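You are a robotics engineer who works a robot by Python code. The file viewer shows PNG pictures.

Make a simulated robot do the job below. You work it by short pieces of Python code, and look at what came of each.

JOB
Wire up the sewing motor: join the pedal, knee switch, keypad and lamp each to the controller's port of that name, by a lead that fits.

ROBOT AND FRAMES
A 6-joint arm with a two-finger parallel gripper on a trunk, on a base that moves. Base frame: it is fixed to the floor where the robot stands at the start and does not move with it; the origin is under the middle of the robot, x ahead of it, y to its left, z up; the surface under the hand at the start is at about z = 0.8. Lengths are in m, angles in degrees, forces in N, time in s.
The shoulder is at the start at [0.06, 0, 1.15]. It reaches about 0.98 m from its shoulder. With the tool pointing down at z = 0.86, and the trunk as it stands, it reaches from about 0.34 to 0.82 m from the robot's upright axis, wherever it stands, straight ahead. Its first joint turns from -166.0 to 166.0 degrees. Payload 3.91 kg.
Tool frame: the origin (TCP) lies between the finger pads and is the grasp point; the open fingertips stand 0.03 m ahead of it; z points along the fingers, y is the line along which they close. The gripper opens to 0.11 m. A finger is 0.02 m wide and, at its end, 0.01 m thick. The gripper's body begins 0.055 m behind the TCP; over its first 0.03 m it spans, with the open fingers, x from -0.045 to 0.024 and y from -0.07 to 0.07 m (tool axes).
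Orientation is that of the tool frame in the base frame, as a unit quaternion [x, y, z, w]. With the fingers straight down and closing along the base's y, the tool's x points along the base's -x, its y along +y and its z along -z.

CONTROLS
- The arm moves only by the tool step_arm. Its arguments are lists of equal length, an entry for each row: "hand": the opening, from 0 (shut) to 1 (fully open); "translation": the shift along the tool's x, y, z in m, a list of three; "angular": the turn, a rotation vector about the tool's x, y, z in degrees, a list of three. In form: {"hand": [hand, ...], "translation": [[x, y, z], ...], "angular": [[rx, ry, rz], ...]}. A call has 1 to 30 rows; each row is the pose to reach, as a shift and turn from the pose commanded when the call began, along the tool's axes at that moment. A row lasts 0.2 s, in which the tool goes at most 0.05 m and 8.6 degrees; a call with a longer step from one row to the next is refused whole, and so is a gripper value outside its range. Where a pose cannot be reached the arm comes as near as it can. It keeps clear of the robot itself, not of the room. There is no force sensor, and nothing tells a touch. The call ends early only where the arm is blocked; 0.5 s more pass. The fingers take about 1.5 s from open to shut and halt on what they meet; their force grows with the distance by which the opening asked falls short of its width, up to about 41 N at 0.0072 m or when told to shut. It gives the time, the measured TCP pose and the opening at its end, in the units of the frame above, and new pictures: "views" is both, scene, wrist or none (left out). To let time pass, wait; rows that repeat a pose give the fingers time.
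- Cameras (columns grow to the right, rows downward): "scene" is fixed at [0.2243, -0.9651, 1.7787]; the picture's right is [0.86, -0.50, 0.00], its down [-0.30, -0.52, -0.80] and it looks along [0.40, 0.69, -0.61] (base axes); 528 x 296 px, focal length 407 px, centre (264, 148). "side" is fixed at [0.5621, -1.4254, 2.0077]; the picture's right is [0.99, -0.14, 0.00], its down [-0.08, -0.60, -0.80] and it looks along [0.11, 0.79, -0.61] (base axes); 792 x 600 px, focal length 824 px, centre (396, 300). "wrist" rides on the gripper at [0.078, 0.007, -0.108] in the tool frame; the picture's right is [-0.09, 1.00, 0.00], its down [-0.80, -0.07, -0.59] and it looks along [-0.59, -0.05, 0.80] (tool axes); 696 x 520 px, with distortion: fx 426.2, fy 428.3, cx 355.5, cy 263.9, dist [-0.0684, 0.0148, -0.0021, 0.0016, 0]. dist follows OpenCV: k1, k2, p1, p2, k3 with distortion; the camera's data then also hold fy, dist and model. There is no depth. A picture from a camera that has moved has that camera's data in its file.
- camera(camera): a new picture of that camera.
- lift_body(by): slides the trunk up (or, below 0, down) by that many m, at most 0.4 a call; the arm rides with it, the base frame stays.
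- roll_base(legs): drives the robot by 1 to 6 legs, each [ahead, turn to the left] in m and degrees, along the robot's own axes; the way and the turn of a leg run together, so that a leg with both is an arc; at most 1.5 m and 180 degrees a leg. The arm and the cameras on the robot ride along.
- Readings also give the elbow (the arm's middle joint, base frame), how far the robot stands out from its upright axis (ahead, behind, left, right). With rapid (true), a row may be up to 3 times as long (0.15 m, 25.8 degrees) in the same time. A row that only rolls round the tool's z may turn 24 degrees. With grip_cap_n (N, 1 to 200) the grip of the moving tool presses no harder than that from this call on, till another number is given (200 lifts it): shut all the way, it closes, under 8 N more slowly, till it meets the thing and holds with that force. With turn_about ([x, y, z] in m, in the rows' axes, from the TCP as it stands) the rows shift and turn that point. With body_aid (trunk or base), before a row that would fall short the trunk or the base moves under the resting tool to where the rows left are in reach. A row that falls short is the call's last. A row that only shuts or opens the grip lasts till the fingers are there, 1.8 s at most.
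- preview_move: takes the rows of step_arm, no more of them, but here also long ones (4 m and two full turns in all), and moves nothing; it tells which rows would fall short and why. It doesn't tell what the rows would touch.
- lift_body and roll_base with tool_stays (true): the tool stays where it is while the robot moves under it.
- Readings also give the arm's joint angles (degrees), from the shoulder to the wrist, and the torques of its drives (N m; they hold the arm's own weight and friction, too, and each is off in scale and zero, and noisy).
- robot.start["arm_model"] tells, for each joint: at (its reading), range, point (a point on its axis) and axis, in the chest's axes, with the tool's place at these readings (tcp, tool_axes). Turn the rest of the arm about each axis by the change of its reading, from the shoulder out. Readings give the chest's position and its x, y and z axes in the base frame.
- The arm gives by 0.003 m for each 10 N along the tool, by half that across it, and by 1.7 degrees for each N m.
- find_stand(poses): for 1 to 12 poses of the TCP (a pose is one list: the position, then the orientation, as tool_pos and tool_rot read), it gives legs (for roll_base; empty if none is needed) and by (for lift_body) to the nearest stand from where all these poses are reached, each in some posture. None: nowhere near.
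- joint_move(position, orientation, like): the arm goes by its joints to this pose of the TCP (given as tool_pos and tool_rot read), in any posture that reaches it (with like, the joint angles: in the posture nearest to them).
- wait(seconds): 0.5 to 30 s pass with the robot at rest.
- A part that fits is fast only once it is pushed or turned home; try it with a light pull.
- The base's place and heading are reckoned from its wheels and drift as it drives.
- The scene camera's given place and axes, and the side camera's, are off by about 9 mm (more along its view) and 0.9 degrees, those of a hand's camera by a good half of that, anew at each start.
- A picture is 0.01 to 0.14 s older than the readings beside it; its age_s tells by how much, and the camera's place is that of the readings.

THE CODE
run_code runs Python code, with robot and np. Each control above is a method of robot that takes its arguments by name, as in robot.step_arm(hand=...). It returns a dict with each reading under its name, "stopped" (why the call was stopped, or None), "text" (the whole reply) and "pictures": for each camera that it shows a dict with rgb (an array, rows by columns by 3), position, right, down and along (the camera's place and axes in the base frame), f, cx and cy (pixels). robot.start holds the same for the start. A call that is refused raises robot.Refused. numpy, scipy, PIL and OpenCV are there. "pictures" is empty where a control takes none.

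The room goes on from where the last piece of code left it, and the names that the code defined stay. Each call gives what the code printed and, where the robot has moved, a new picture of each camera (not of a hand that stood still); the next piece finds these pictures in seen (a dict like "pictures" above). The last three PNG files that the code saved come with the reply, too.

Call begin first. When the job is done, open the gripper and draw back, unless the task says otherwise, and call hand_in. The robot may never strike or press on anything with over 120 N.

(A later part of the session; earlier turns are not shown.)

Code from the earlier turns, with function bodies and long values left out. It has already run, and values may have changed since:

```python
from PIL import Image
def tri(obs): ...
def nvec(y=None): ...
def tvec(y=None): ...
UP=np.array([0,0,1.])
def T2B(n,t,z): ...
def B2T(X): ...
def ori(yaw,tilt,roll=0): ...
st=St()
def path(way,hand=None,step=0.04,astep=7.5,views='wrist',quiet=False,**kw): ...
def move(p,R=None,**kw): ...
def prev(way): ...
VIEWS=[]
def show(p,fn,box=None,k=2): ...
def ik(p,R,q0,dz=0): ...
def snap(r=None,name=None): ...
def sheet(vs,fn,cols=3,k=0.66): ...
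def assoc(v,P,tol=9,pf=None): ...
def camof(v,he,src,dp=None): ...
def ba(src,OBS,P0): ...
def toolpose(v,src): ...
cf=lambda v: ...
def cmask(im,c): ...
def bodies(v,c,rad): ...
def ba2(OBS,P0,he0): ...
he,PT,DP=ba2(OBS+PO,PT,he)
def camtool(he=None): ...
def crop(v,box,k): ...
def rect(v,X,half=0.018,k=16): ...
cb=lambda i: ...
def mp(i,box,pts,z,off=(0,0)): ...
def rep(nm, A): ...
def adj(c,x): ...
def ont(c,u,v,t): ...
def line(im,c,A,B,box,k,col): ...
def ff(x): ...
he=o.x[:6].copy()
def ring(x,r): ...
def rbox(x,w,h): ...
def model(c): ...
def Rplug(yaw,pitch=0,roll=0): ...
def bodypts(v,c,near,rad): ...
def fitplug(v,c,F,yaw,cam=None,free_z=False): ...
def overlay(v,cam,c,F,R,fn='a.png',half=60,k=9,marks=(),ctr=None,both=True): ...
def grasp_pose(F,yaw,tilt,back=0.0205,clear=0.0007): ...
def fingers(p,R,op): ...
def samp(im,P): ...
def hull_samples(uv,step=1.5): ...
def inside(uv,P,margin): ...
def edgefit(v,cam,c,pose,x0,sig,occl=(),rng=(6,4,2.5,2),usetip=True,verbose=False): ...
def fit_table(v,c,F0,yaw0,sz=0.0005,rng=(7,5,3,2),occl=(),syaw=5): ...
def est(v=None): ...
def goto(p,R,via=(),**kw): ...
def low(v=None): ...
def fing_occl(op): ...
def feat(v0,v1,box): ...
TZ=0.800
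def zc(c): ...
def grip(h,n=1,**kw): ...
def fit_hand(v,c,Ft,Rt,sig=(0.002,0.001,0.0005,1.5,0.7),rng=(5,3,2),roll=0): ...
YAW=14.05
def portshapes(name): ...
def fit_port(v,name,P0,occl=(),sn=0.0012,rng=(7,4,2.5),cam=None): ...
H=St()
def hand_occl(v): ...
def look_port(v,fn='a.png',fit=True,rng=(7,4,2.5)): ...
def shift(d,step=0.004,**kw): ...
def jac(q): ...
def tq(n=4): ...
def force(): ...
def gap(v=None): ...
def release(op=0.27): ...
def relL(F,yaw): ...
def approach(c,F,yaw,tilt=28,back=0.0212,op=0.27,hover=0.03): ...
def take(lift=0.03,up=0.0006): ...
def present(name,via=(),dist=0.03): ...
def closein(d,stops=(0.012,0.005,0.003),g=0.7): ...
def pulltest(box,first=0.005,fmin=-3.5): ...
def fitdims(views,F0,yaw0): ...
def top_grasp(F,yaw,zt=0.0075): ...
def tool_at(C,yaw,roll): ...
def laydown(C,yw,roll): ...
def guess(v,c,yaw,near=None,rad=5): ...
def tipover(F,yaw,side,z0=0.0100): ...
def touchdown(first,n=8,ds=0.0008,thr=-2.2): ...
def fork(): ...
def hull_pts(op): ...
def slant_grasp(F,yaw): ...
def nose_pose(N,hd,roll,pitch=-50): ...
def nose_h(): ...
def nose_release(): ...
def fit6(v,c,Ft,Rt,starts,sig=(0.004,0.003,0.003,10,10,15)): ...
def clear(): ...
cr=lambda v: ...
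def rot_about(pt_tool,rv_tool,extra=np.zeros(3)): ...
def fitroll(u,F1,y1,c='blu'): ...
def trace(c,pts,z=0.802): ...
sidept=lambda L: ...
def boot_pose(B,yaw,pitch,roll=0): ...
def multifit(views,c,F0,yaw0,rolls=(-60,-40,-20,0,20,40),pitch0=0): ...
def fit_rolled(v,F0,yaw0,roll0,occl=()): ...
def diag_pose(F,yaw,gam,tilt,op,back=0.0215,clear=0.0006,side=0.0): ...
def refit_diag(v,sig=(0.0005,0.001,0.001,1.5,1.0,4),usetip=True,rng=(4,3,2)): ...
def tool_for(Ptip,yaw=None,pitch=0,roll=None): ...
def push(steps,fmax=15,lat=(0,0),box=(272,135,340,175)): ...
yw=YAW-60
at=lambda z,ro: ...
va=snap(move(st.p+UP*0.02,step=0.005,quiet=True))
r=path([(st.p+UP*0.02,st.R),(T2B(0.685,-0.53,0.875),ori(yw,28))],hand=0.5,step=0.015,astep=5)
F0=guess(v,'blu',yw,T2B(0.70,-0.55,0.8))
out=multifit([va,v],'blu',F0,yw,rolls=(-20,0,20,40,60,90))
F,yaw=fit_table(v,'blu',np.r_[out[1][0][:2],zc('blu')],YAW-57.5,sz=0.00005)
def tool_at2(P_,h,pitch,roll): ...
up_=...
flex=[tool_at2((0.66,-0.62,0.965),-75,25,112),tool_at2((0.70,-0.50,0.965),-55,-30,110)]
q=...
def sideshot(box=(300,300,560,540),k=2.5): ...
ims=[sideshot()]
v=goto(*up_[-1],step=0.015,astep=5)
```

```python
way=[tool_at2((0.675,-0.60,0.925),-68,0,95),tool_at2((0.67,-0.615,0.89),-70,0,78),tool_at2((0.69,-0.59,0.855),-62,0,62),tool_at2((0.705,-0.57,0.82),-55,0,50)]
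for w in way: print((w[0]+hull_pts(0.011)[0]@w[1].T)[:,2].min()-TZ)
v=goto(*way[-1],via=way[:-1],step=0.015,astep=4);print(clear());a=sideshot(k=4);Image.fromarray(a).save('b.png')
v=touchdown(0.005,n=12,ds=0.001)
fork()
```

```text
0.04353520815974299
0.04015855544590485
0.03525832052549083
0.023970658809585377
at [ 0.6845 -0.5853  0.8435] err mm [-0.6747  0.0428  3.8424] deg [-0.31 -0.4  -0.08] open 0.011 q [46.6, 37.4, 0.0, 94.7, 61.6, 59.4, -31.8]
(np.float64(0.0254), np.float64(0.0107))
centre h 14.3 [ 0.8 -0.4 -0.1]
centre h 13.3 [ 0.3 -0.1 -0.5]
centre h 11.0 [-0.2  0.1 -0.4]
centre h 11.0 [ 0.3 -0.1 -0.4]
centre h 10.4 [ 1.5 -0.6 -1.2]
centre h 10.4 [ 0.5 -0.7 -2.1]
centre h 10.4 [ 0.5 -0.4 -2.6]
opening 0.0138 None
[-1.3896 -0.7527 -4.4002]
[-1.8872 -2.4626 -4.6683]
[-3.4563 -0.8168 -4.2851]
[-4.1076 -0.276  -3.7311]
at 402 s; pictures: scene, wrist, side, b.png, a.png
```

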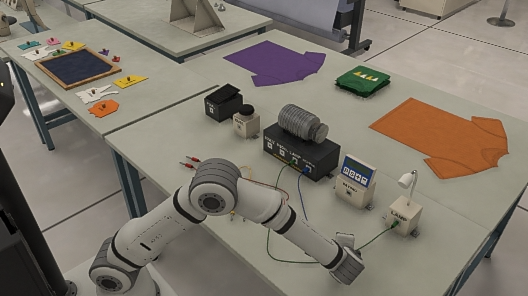

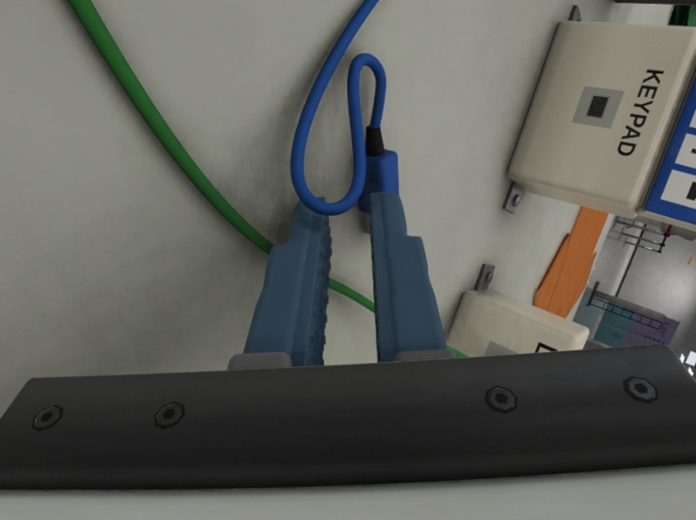

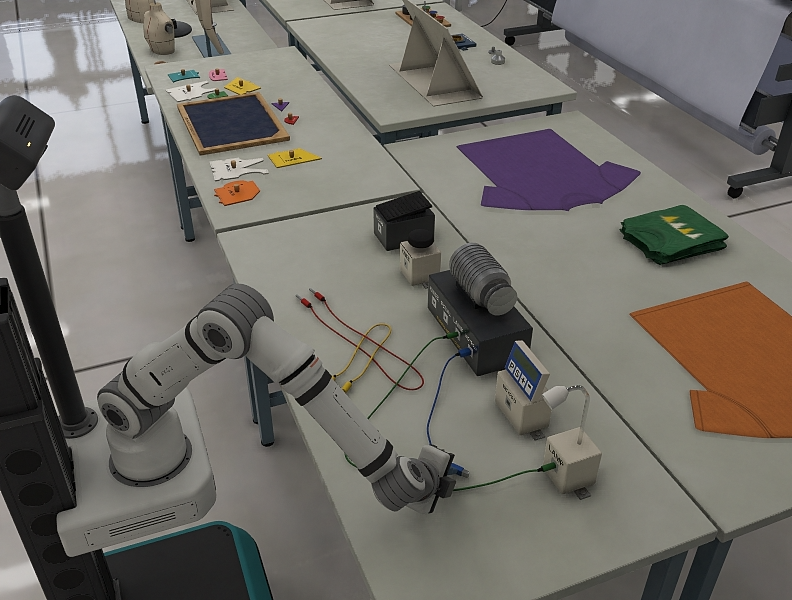

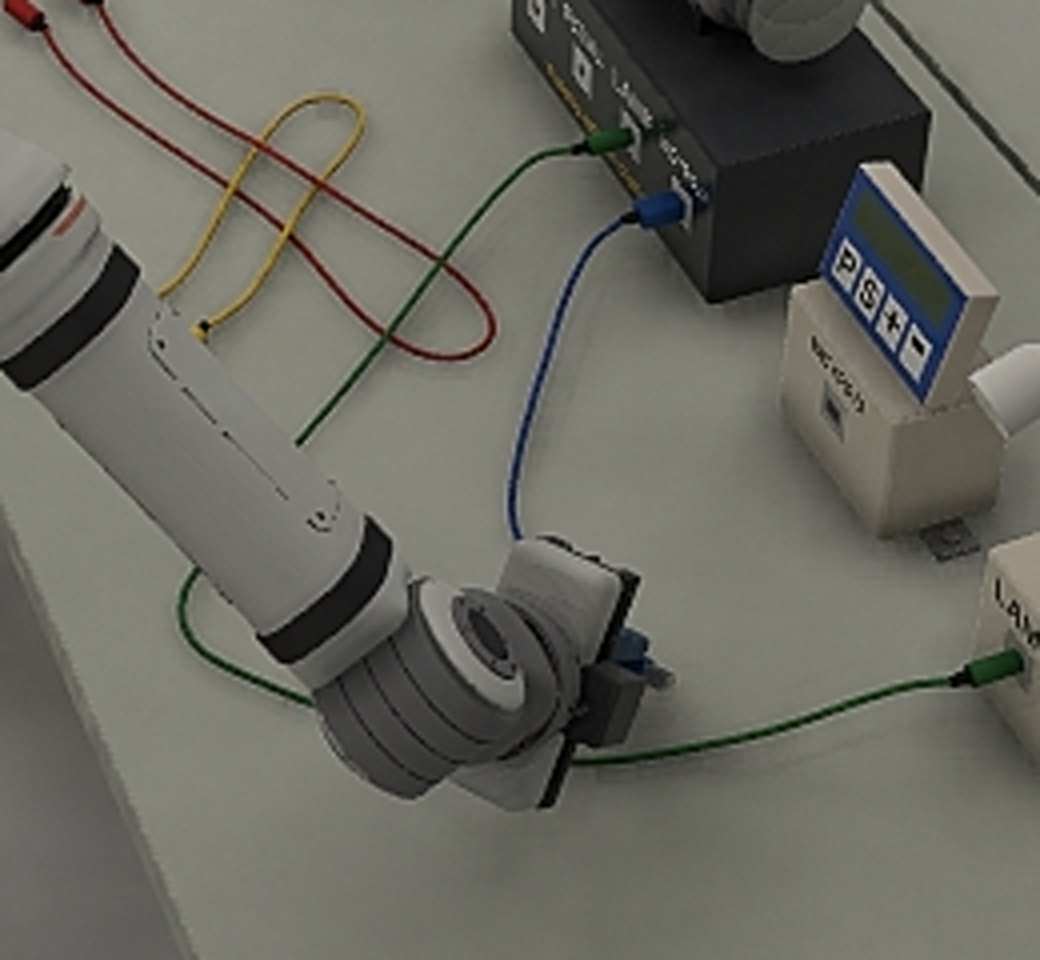

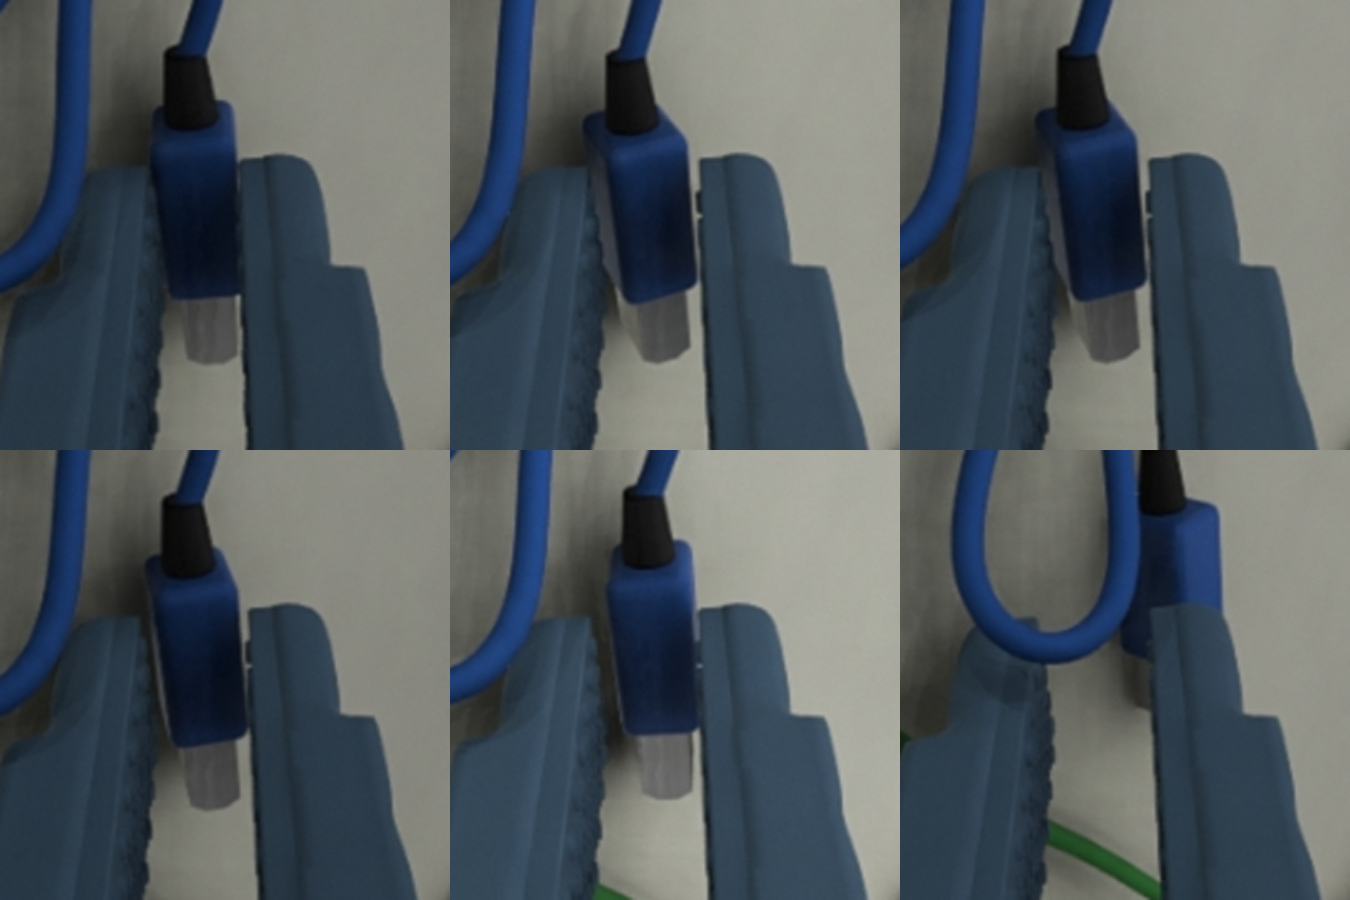

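```python
r=robot.camera(camera='wrist'); 
from PIL import Image
Image.fromarray(r['pictures']['wrist']['rgb']).save('w.png')
r=robot.camera(camera='side'); 
Image.fromarray(r['pictures']['side']['rgb']).save('s.png')
```

```text
at 402 s; pictures: w.png, s.png
```

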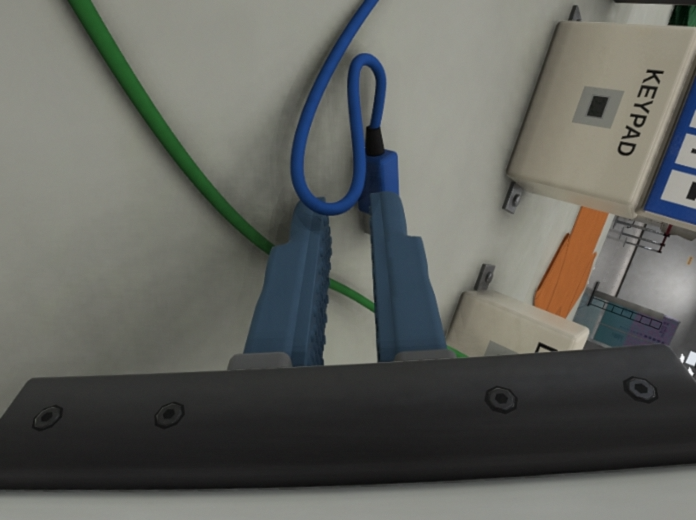

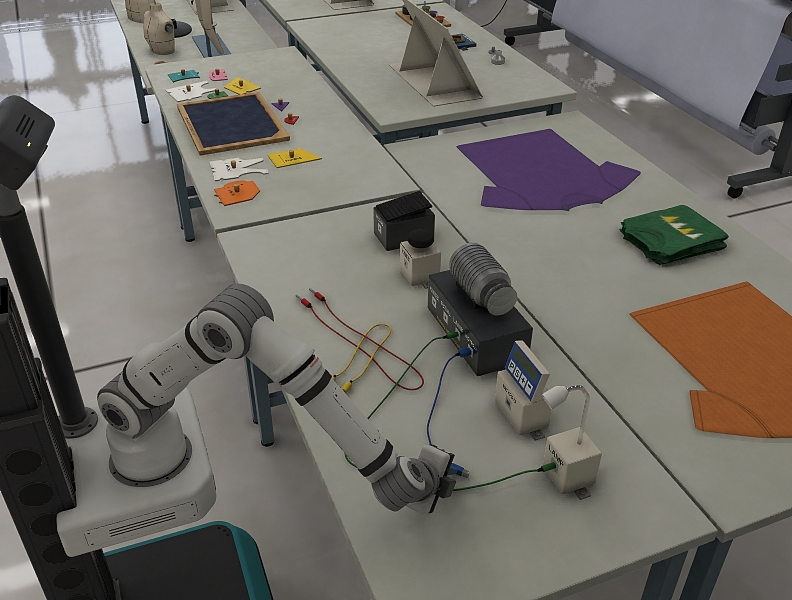

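```python
v=snap();show(v,'a.png',(260,30,460,300),4)
pe,Re=est();print(B2T(pe),Re.round(2),st.last['joint angles'])
```

```text
[ 0.6668 -0.597   0.8356] [[-0.75  0.42  0.51]
 [ 0.66  0.49  0.57]
 [-0.    0.76 -0.64]] [48.7, 37.9, 0.0, 95.4, 61.3, 60.2, -33.8]
at 402 s; pictures: a.png
```

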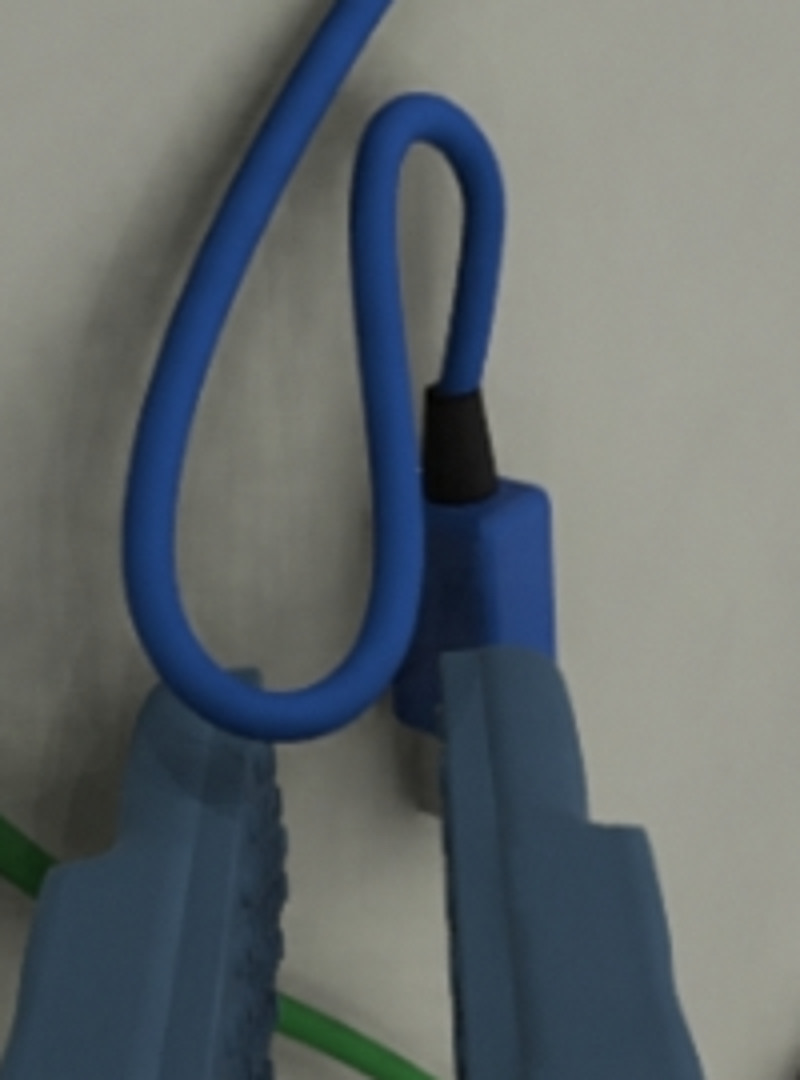

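```python
ims=[]
cr_=lambda v:crop(v,(240,10,480,310),1.6)
for d_ in (-st.R[:,0]*0.006-st.R[:,2]*0.006, -st.R[:,0]*0.004-st.R[:,2]*0.012,-st.R[:,2]*0.02):
    v=snap(move(st.p+d_,step=0.004,quiet=True));ims.append(cr_(v))
sheet(ims,'a.png',3,1);print(clear())
```

```text
(np.float64(0.0424), np.float64(0.0268))
at 405 s; pictures: scene, wrist, side, a.png
```

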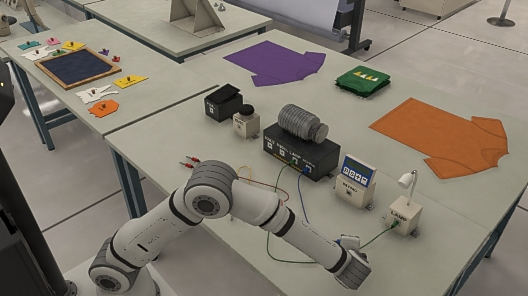

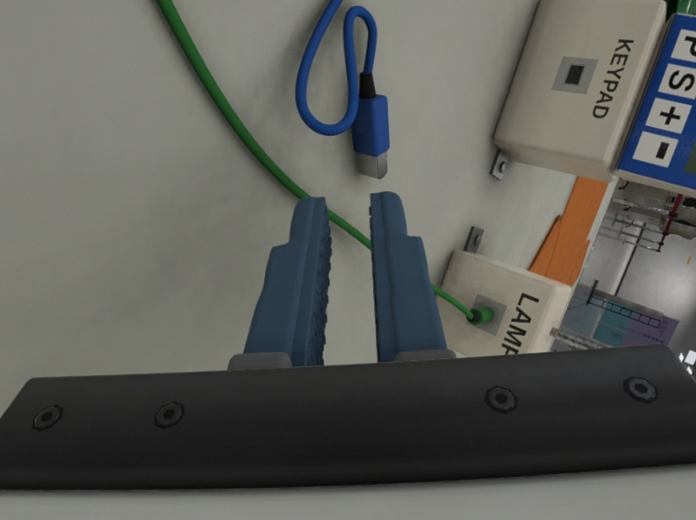

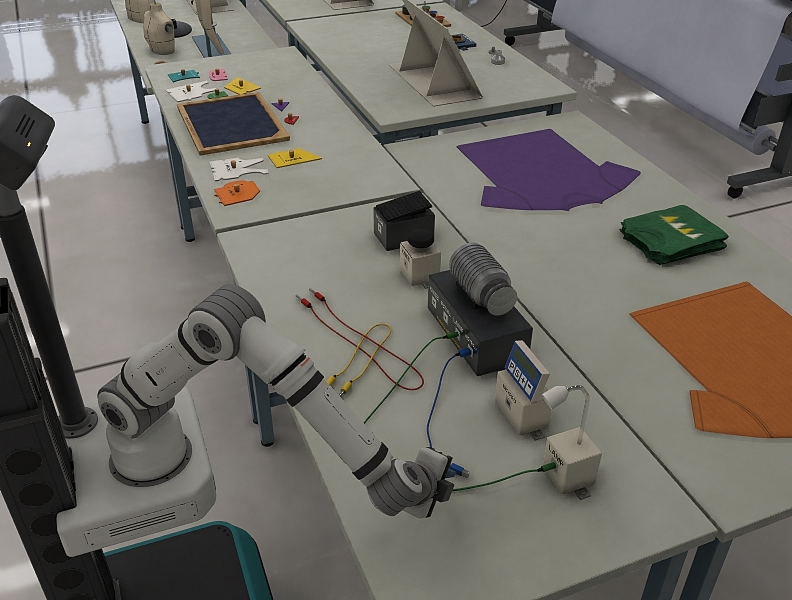

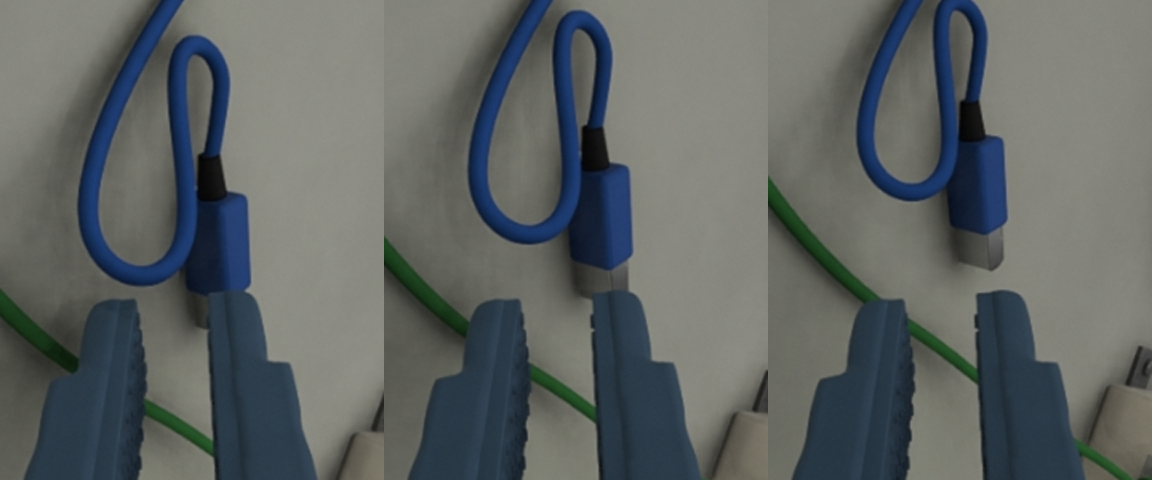

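```python
va=VIEWS[-1]
pe,Re=est()
C=T2B(0.705,-0.57,TZ)
R=ori(YAW-55,15,20)
vb=goto(C+UP*0.085+R[:,0]*-0.03-tvec(YAW-55)*0.015,R,via=[(pe+UP*0.04,Re)],step=0.02,astep=5,hand=0.25)
R=ori(YAW-55,0,0)
vc=goto(C+UP*0.09+R[:,0]*-0.02,R,step=0.02,astep=5)
sheet([vb,vc],'b.png',2,1)
Fg=guess(vc,'blu',YAW-55,C);print(B2T(Fg))
out=multifit([va,vb,vc],'blu',Fg,YAW-55)
```

```text
at [ 0.705  -0.6025  0.8911] err mm [-2.3189  0.2418  2.4167] deg [-0.09 -0.29  0.12] open 0.0273 q [36.7, 29.6, 0.0, 90.6, 21.6, 41.3, 5.8]
at [ 0.7155 -0.5864  0.8903] err mm [-2.502   0.014   3.4373] deg [-0.03 -0.14  0.07] open 0.0273 q [30.4, 39.1, 0.0, 71.3, 0.0, 69.7, 23.5]
[ 0.7151 -0.5808  0.8074]
283 [ 0.715  -0.5786  0.8075] yaw -53.4 roll -0.8 pitch 0.4 0.13 70
284 [ 0.7155 -0.5784  0.8075] yaw -54.5 roll -1.1 pitch 1.5 0.09 99
285 [ 0.7149 -0.5795  0.8075] yaw -53.4 roll 1.5 pitch -3.5 0.07 90
at 409 s; pictures: scene, wrist, side, b.png, a.png
```

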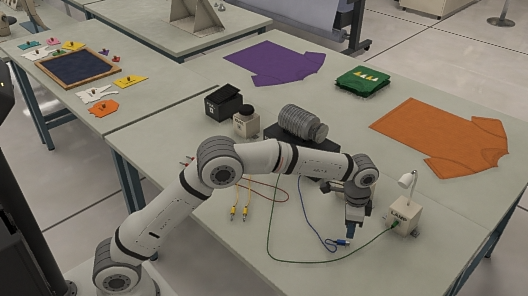

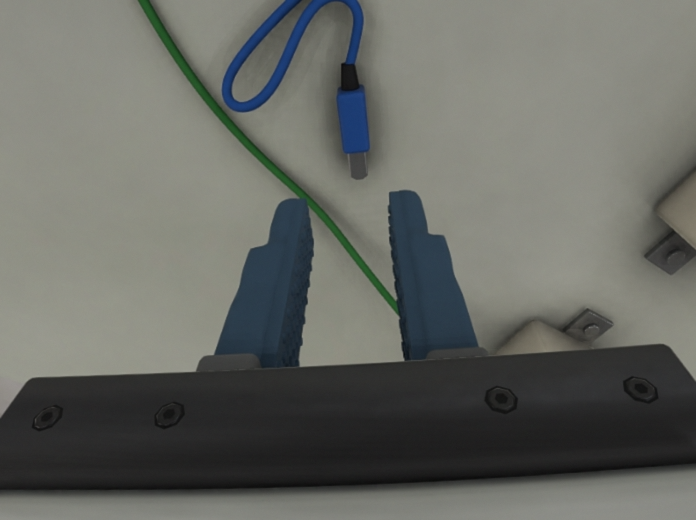

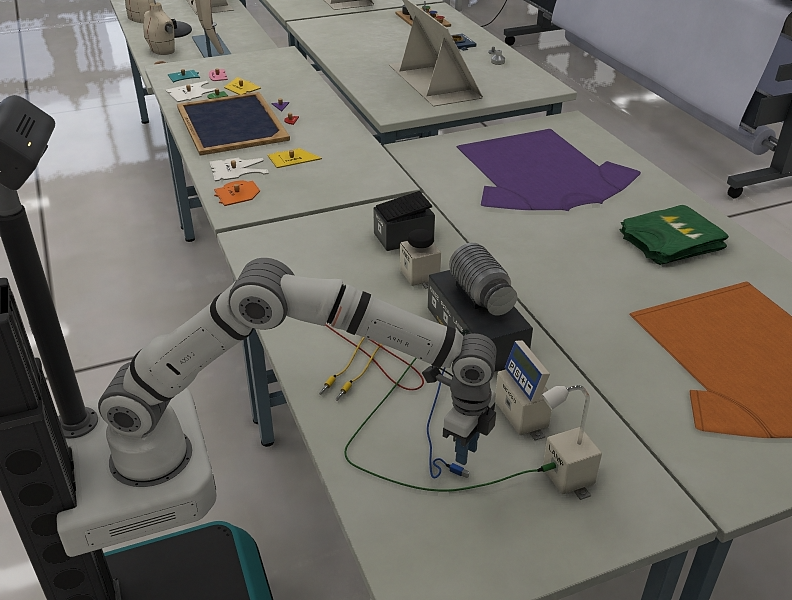

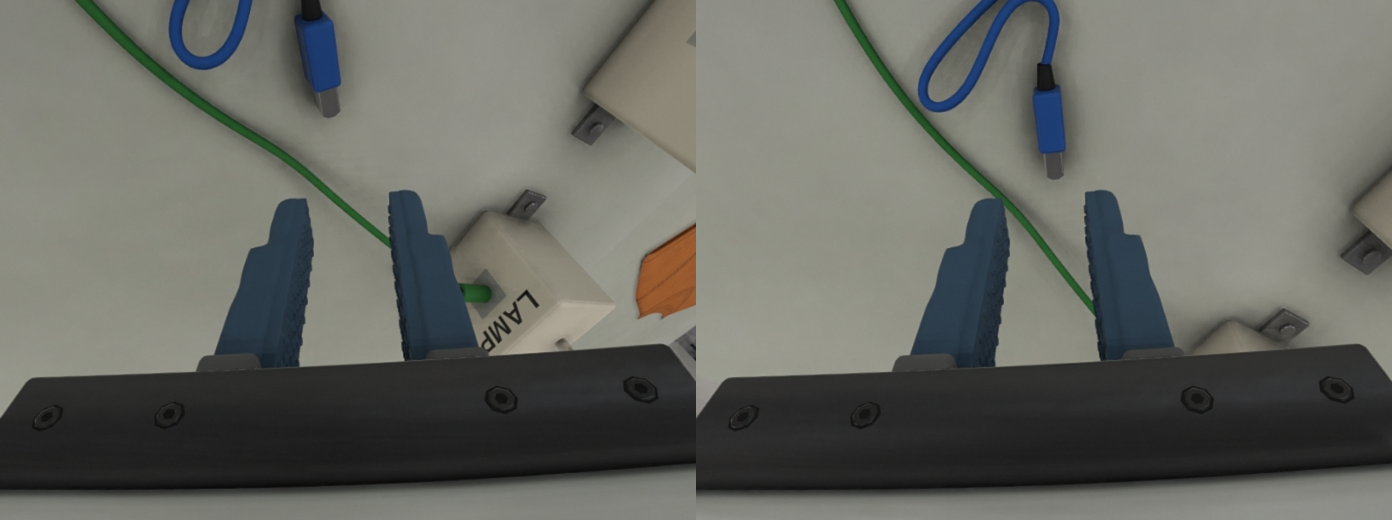

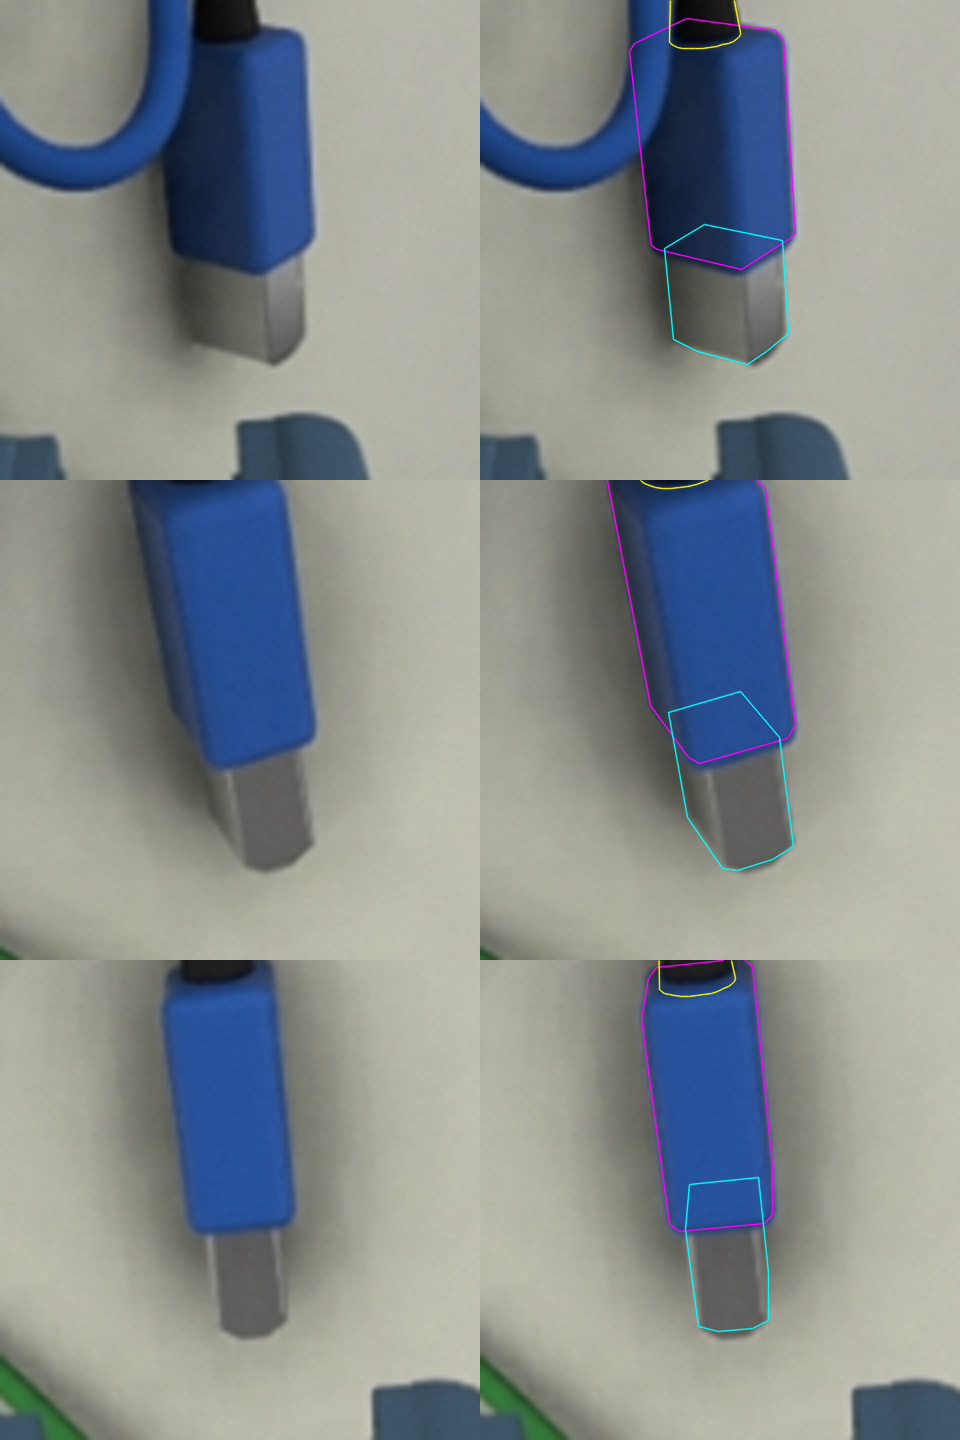

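```python
Fb,yb=out[1][0]*0.5+out[2][0]*0.5,YAW-54
tail=B2T(PT['cKEY'])-np.array([0.035,0,0]);print('tail',tail)
q0=np.array(st.last['joint angles'])
for tilt in (0,15,25):
  for hd in (-115,):
    Rt=ori(0,tilt).T@Rplug(0);Ft=np.array([0,0,0.03])+Rt[:,0]*0.012
    q=q0.copy()
    print('tilt',tilt)
    for (n_,t_,z_,h_,r_) in [(0.71,-0.57,0.84,-54,0),(0.68,-0.6,0.85,-85,10),(0.66,-0.63,0.86,hd,20),(0.651,-0.674,0.86,hd,35),(0.651,-0.674,0.86,hd,45),(0.651,-0.674,0.88,hd,60),(0.651,-0.674,0.89,hd,75),(0.651,-0.674,0.90,hd,90),(0.651,-0.674,0.812,hd,45)]:
        R=Rplug(YAW+h_,0,r_)@Rt.T;p=T2B(n_,t_,z_)-R@np.array([0,0,0.03])
        q,c=ik(p,R,q);print('  ',h_,r_,q.round(0),round(c,6))
S=robot.camera(camera='side')['pictures']['side'];show(S,'a.png',(380,320,580,510),5)
```

```text
tail [ 0.8289 -0.3012  0.8453]
tilt 0
   -54 0 [29. 38.  0. 77. -0. 65. 23.] 0.0
   -85 10 [36. 32.  0. 86.  8. 55. 44.] 0.0
   -115 20 [38. 26.  0. 96.  8. 39. 70.] 0.0
   -115 35 [ 44.  24.   0. 104.  33.  22.  42.] 0.0
   -115 45 [ 46.  23.   0. 111.  78.  16.  -4.] 0.0
   -115 60 [ 48.  22.   0. 119. 130.  27. -56.] 0.0
   -115 75 [ 49.  25.   0. 124. 146.  48. -73.] 0.0
   -115 90 [ 49.  31.   0. 126. 153.  69. -79.] 0.0
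   -115 45 [ 46.  28.   0. 113. 101.  16. -28.] 0.0
tilt 15
   -54 0 [27. 31.  0. 91. -9. 46. 31.] 0.0
   -85 10 [31. 27.  0. 95. -9. 41. 60.] 0.0
   -115 20 [ 32.  25.   0.  99. -21.  36.  99.] 0.0
   -115 35 [ 38.  23.   0. 107. -28.  15. 106.] 0.0
   -115 45 [  39.   22.    0.  114. -119.    5.  198.] 0.0
   -115 60 [  40.   21.    0.  121. -177.   23.  260.] 0.0
   -115 75 [  41.   24.    0.  126. -182.   46.  267.] 0.0
   -115 90 [  41.   30.    0.  128. -182.   68.  271.] 0.0
   -115 45 [  39.   27.    0.  116. -154.   10.  234.] 0.0
tilt 25
   -54 0 [ 25.  27.   0.  99. -21.  33.  43.] 0.0
   -85 10 [ 27.  26.   0. 100. -27.  35.  79.] 0.0
   -115 20 [ 28.  26.   0.  99. -39.  40. 118.] 0.0
   -115 35 [ 33.  24.   0. 108. -63.  22. 143.] 0.0
   -115 45 [  34.   23.    0.  114. -104.   18.  187.] 0.0
   -115 60 [  35.   22.    0.  121. -146.   29.  234.] 0.0
   -115 75 [  35.   25.    0.  126. -161.   48.  254.] 0.0
   -115 90 [  35.   30.    0.  127. -165.   68.  264.] 0.0
   -115 45 [  34.   28.    0.  116. -121.   21.  205.] 0.0
at 409 s; pictures: a.png
```

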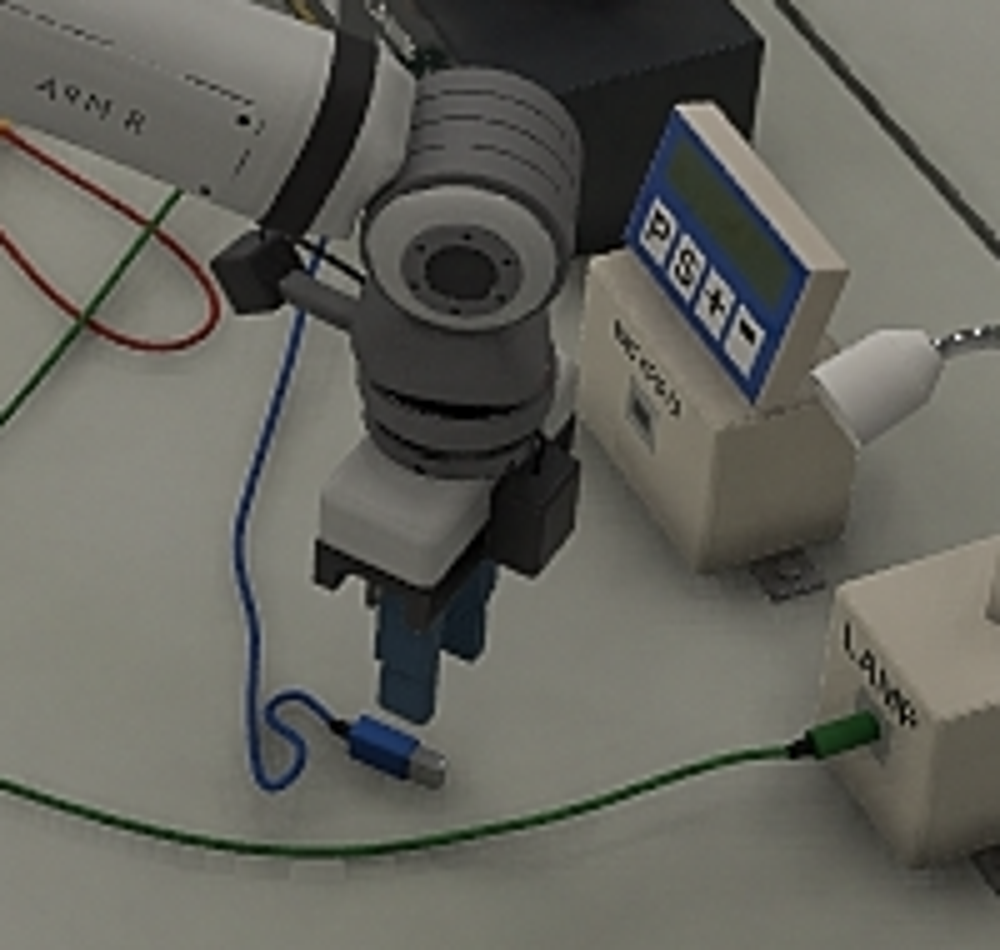

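```python
ca,cb_,cc=[camof(u,he,'avg') for u in (va,vb,vc)]
X,e=tri([(ca,329,131),(cb_,203,66),(cc,243,108)]);print(B2T(X),e, Rplug(yb).T@(X-Fb))
X,e=tri([(ca,358,11),(cc,335,-8)]);print(B2T(X),e, Rplug(yb).T@(X-Fb))
top_grasp(Fb,yb,zt=0.0075)
```

```text
[ 0.6657 -0.5829  0.8239] [0.0006 0.0004 0.0005] [-0.0261 -0.0423  0.0164]
[ 0.6779 -0.5324  0.8082] [0.0003 0.0003] [-0.0596 -0.0027  0.0007]
fit: d mm [-0.6762 -1.0089  0.0021] yaw rel -53.5 med res 0.17 n 140 F [ 0.7145 -0.58    0.8074]
fit: d mm [0.4969 0.3956 0.0034] yaw rel -53.6 med res 0.23 n 152 F [ 0.715  -0.5796  0.8074]
tip height 7.282627889504734
[-10.9012   0.6171  29.9743]
opening 0.0113 None
opening 0.0113 None
in hand: d mm [0.1897 0.045  0.1584] yaw,pitch [0.3 4.7] res 0.2 n 57
at 414 s; pictures: scene, wrist, side, a.png, b.png
```

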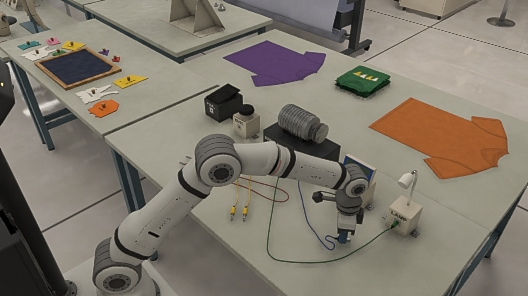

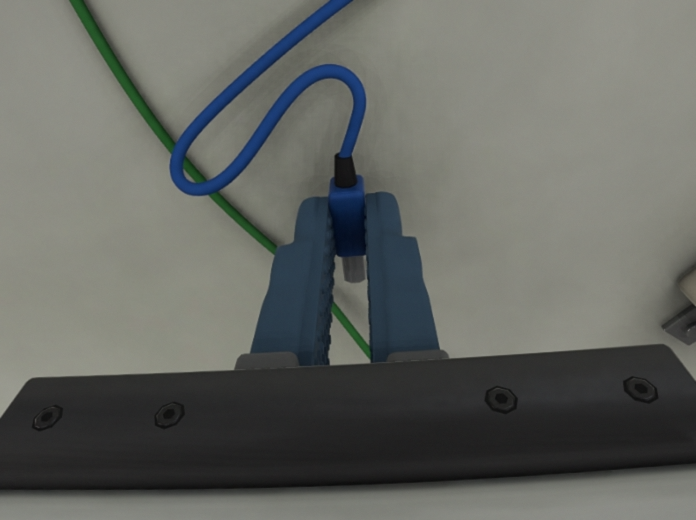

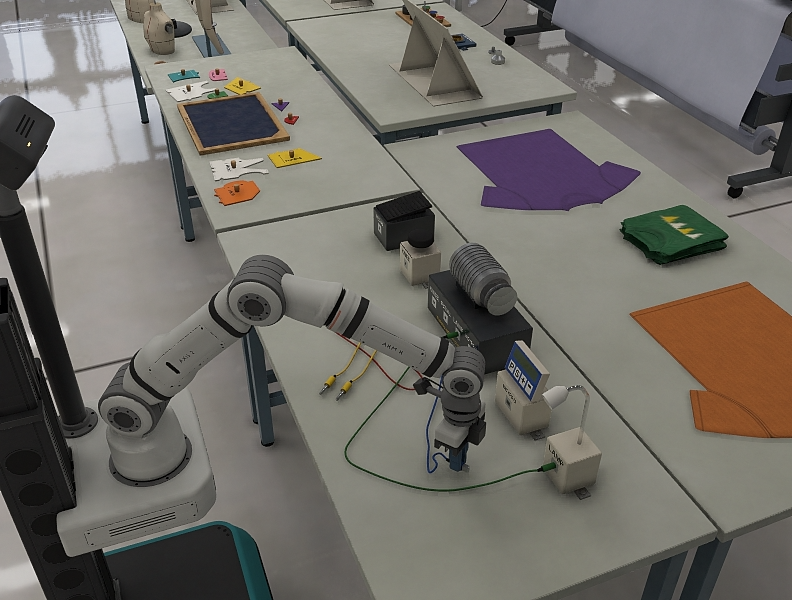

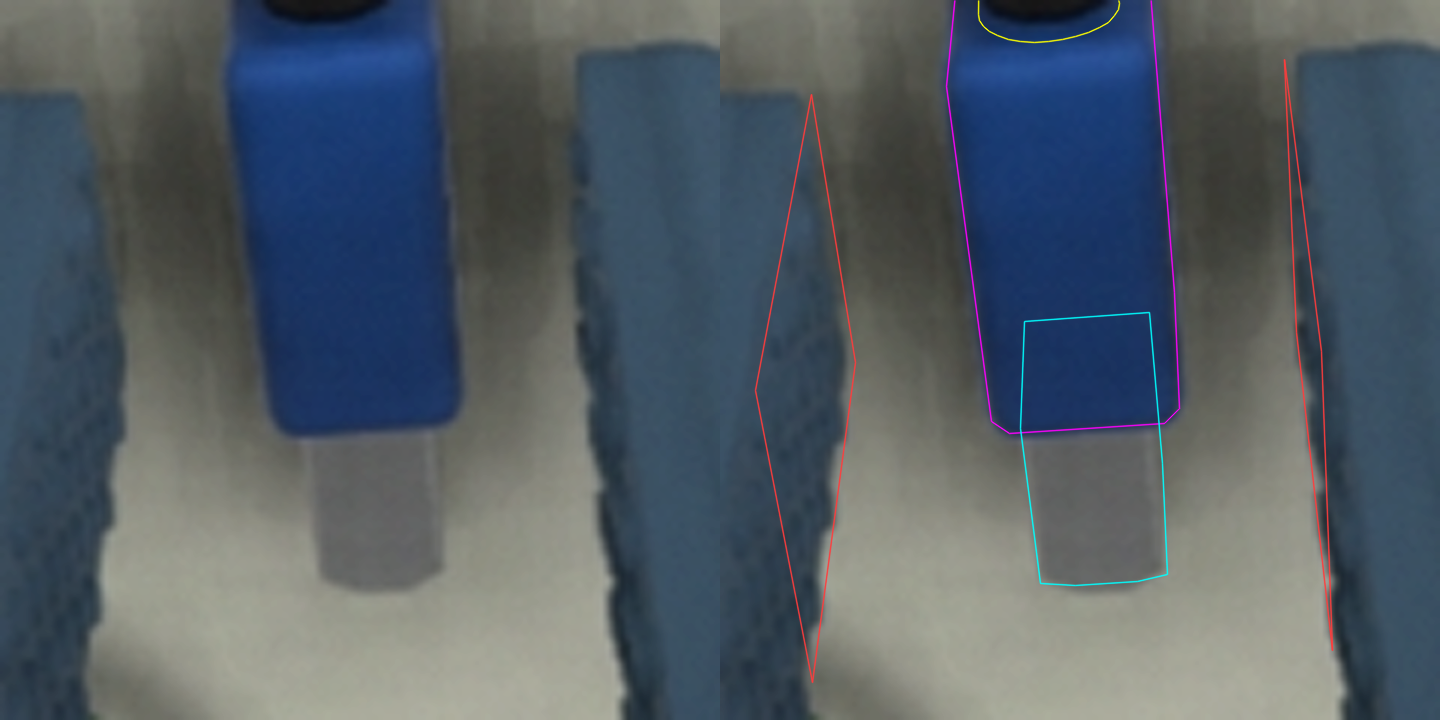

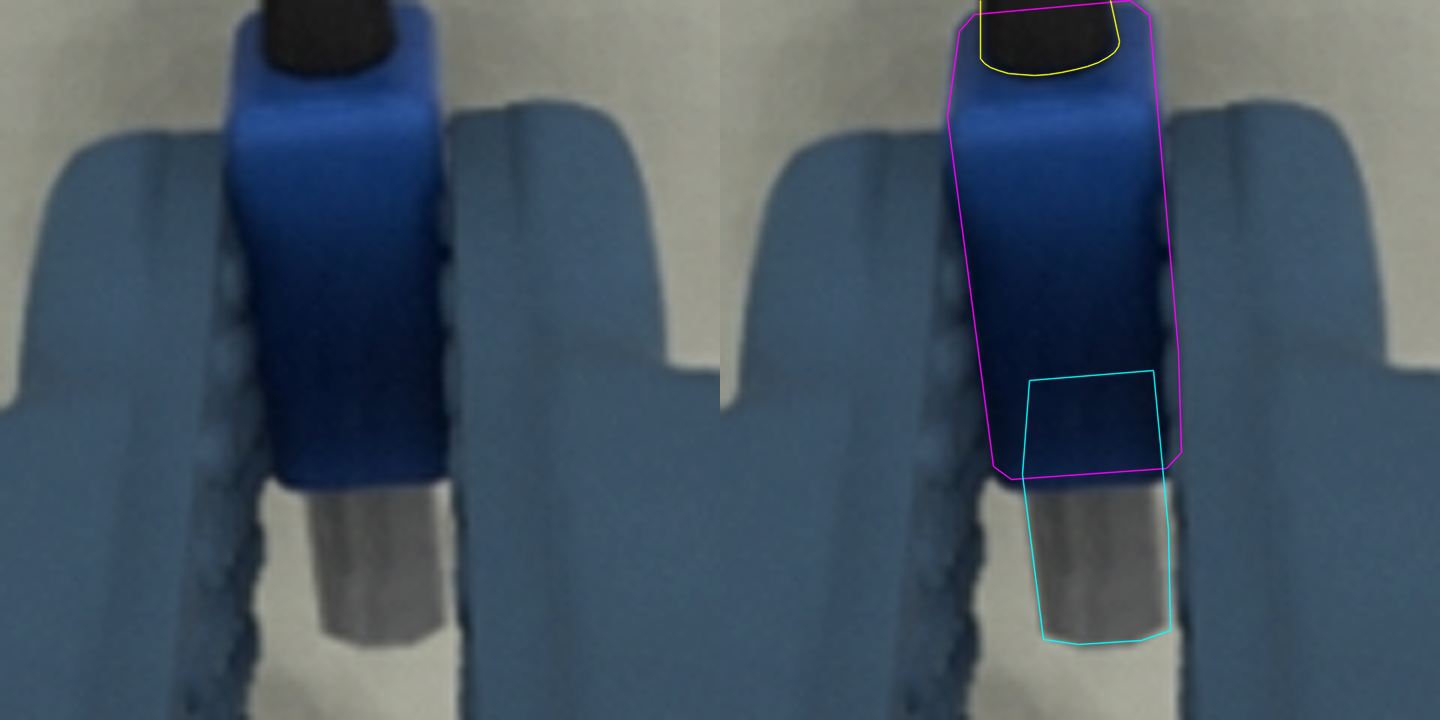

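```python
H.Rt=ori(0,0).T@Rplug(0);H.Ft=np.array([-0.0109,0,0.030])
def span(v=None):
    pe,Re=est(v);b=B2T(pe+Re@(H.Ft-H.Rt[:,0]*0.0345));return np.linalg.norm(b-tail),b
ims=[];sd=[]
for P_,h,r_ in [((0.70,-0.585,0.85),-75,0),((0.685,-0.615,0.855),-100,10),((0.675,-0.64,0.855),-112,20)]:
    v=goto(*tool_at2(P_,h,0,r_),step=0.01,astep=4,quiet=True);ims.append(v['rgb']);sd.append(sideshot((360,320,580,540),2.4));print(span(),st.last['joint angles'])
sheet(ims,'a.png',3,0.7);sheet(sd,'b.png',3,1)
```

```text
(np.float64(0.2959132881037098), array([ 0.6927, -0.5639,  0.8502])) [31.3, 37.2, 0.0, 76.0, -0.1, 66.7, 42.5]
(np.float64(0.3238242784618146), array([ 0.6884, -0.5928,  0.855 ])) [35.9, 32.7, 0.0, 83.8, 5.4, 54.9, 59.9]
(np.float64(0.35011459215953405), array([ 0.6836, -0.6197,  0.8542])) [38.9, 28.7, 0.0, 92.4, 9.4, 40.0, 65.9]
at 418 s; pictures: scene, wrist, side, a.png, b.png
```

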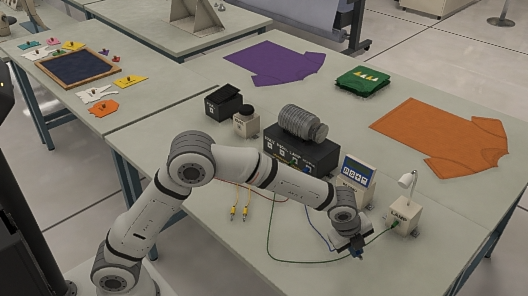

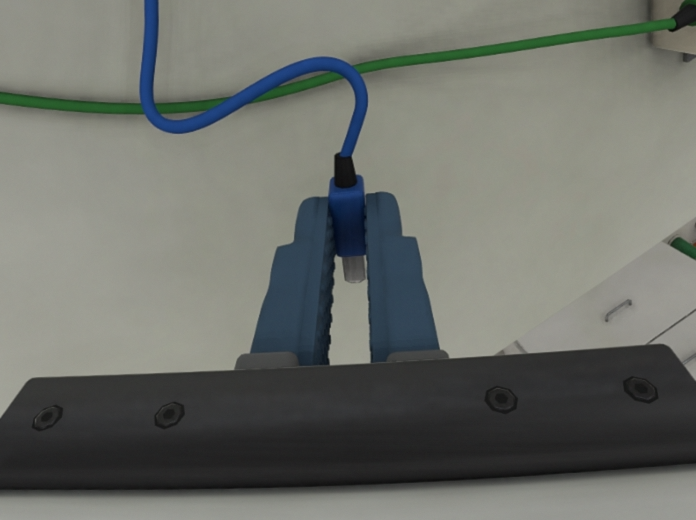

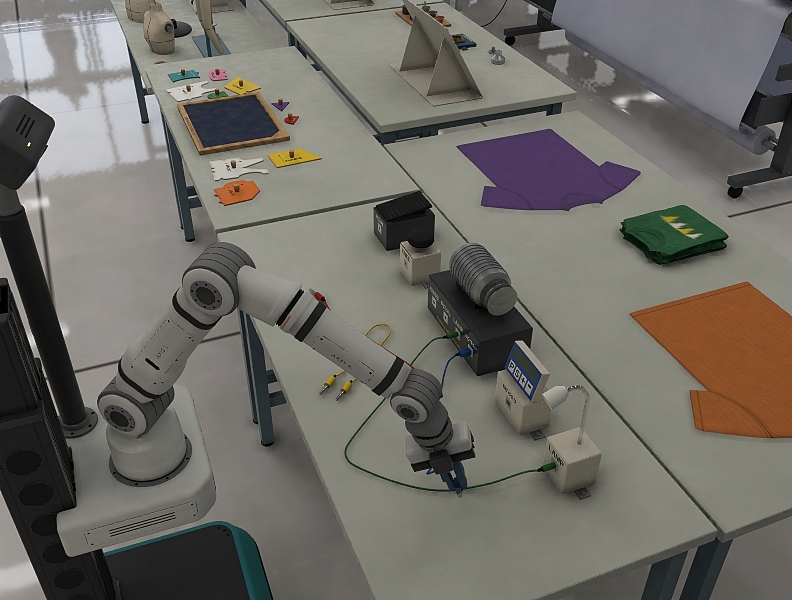

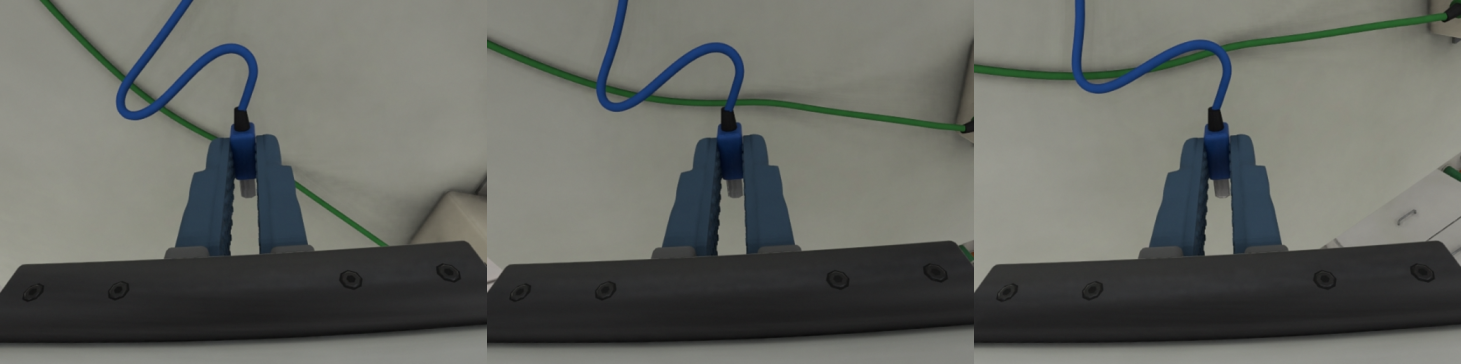

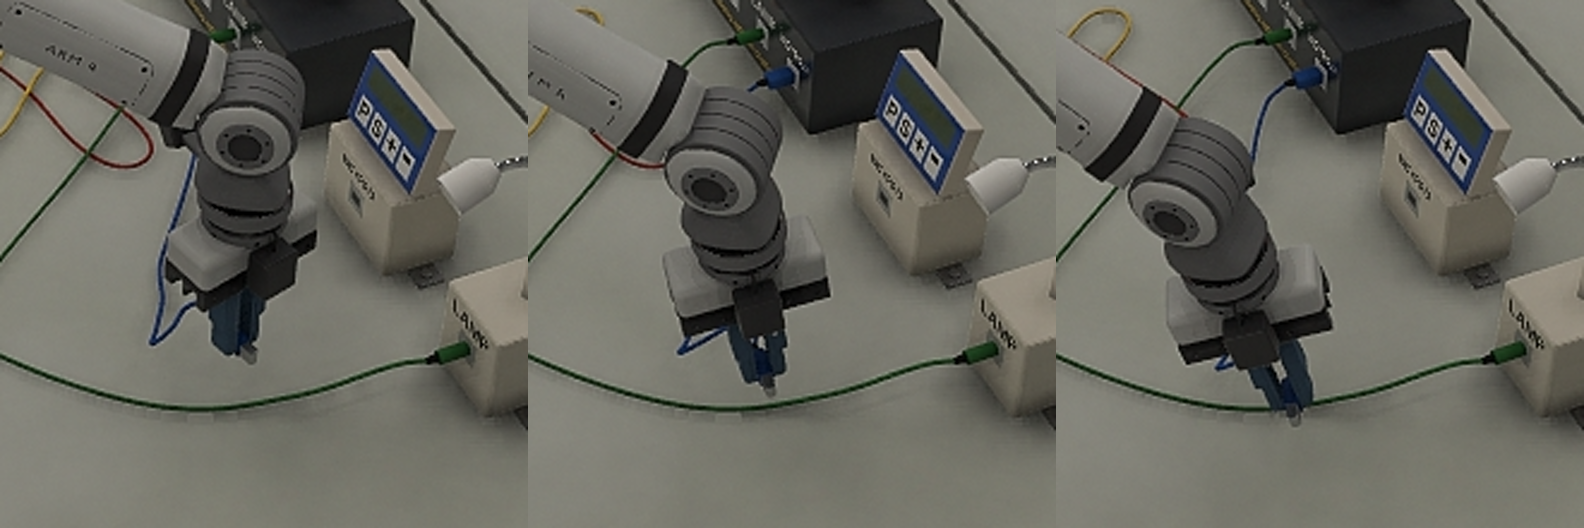

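```python
hd=-113;dirT=np.array([np.cos(np.radians(hd)),np.sin(np.radians(hd)),0])
def at_span(s_,z=0.85): 
    P_=tail+dirT*(s_+0.0223);P_[2]=z;return P_
ims=[];sd=[]
v=goto(*tool_at2(at_span(0.355),hd,0,42),step=0.01,astep=3,quiet=True);print(span(),st.last['joint angles'],clear())
v=snap(move(st.p+nvec(YAW+hd)*0.005,step=0.003,quiet=True));H.tq0=tq();ims.append(v['rgb']);sd.append(sideshot((360,320,580,540),2.4))
for i in range(2):
    v=snap(move(st.p+nvec(YAW+hd)*0.012,step=0.004,quiet=True));ims.append(v['rgb']);sd.append(sideshot((360,320,580,540),2.4));print(span(),force().round(1))
sheet(ims,'a.png',3,0.7);sheet(sd,'b.png',3,1)
```

```text
(np.float64(0.355867630395471), array([ 0.6889, -0.6284,  0.8516])) [41.8, 24.6, 0.0, 108.5, 65.2, 14.9, 10.4] (np.float64(0.0672), np.float64(0.0397))
(np.float64(0.3721630688374783), array([ 0.6839, -0.644 ,  0.85  ])) [0.1 0.6 0.3]
(np.float64(0.38379350931669604), array([ 0.6794, -0.6547,  0.8513])) [-0.3  0.8  0.6]
at 423 s; pictures: scene, wrist, side, a.png, b.png
```

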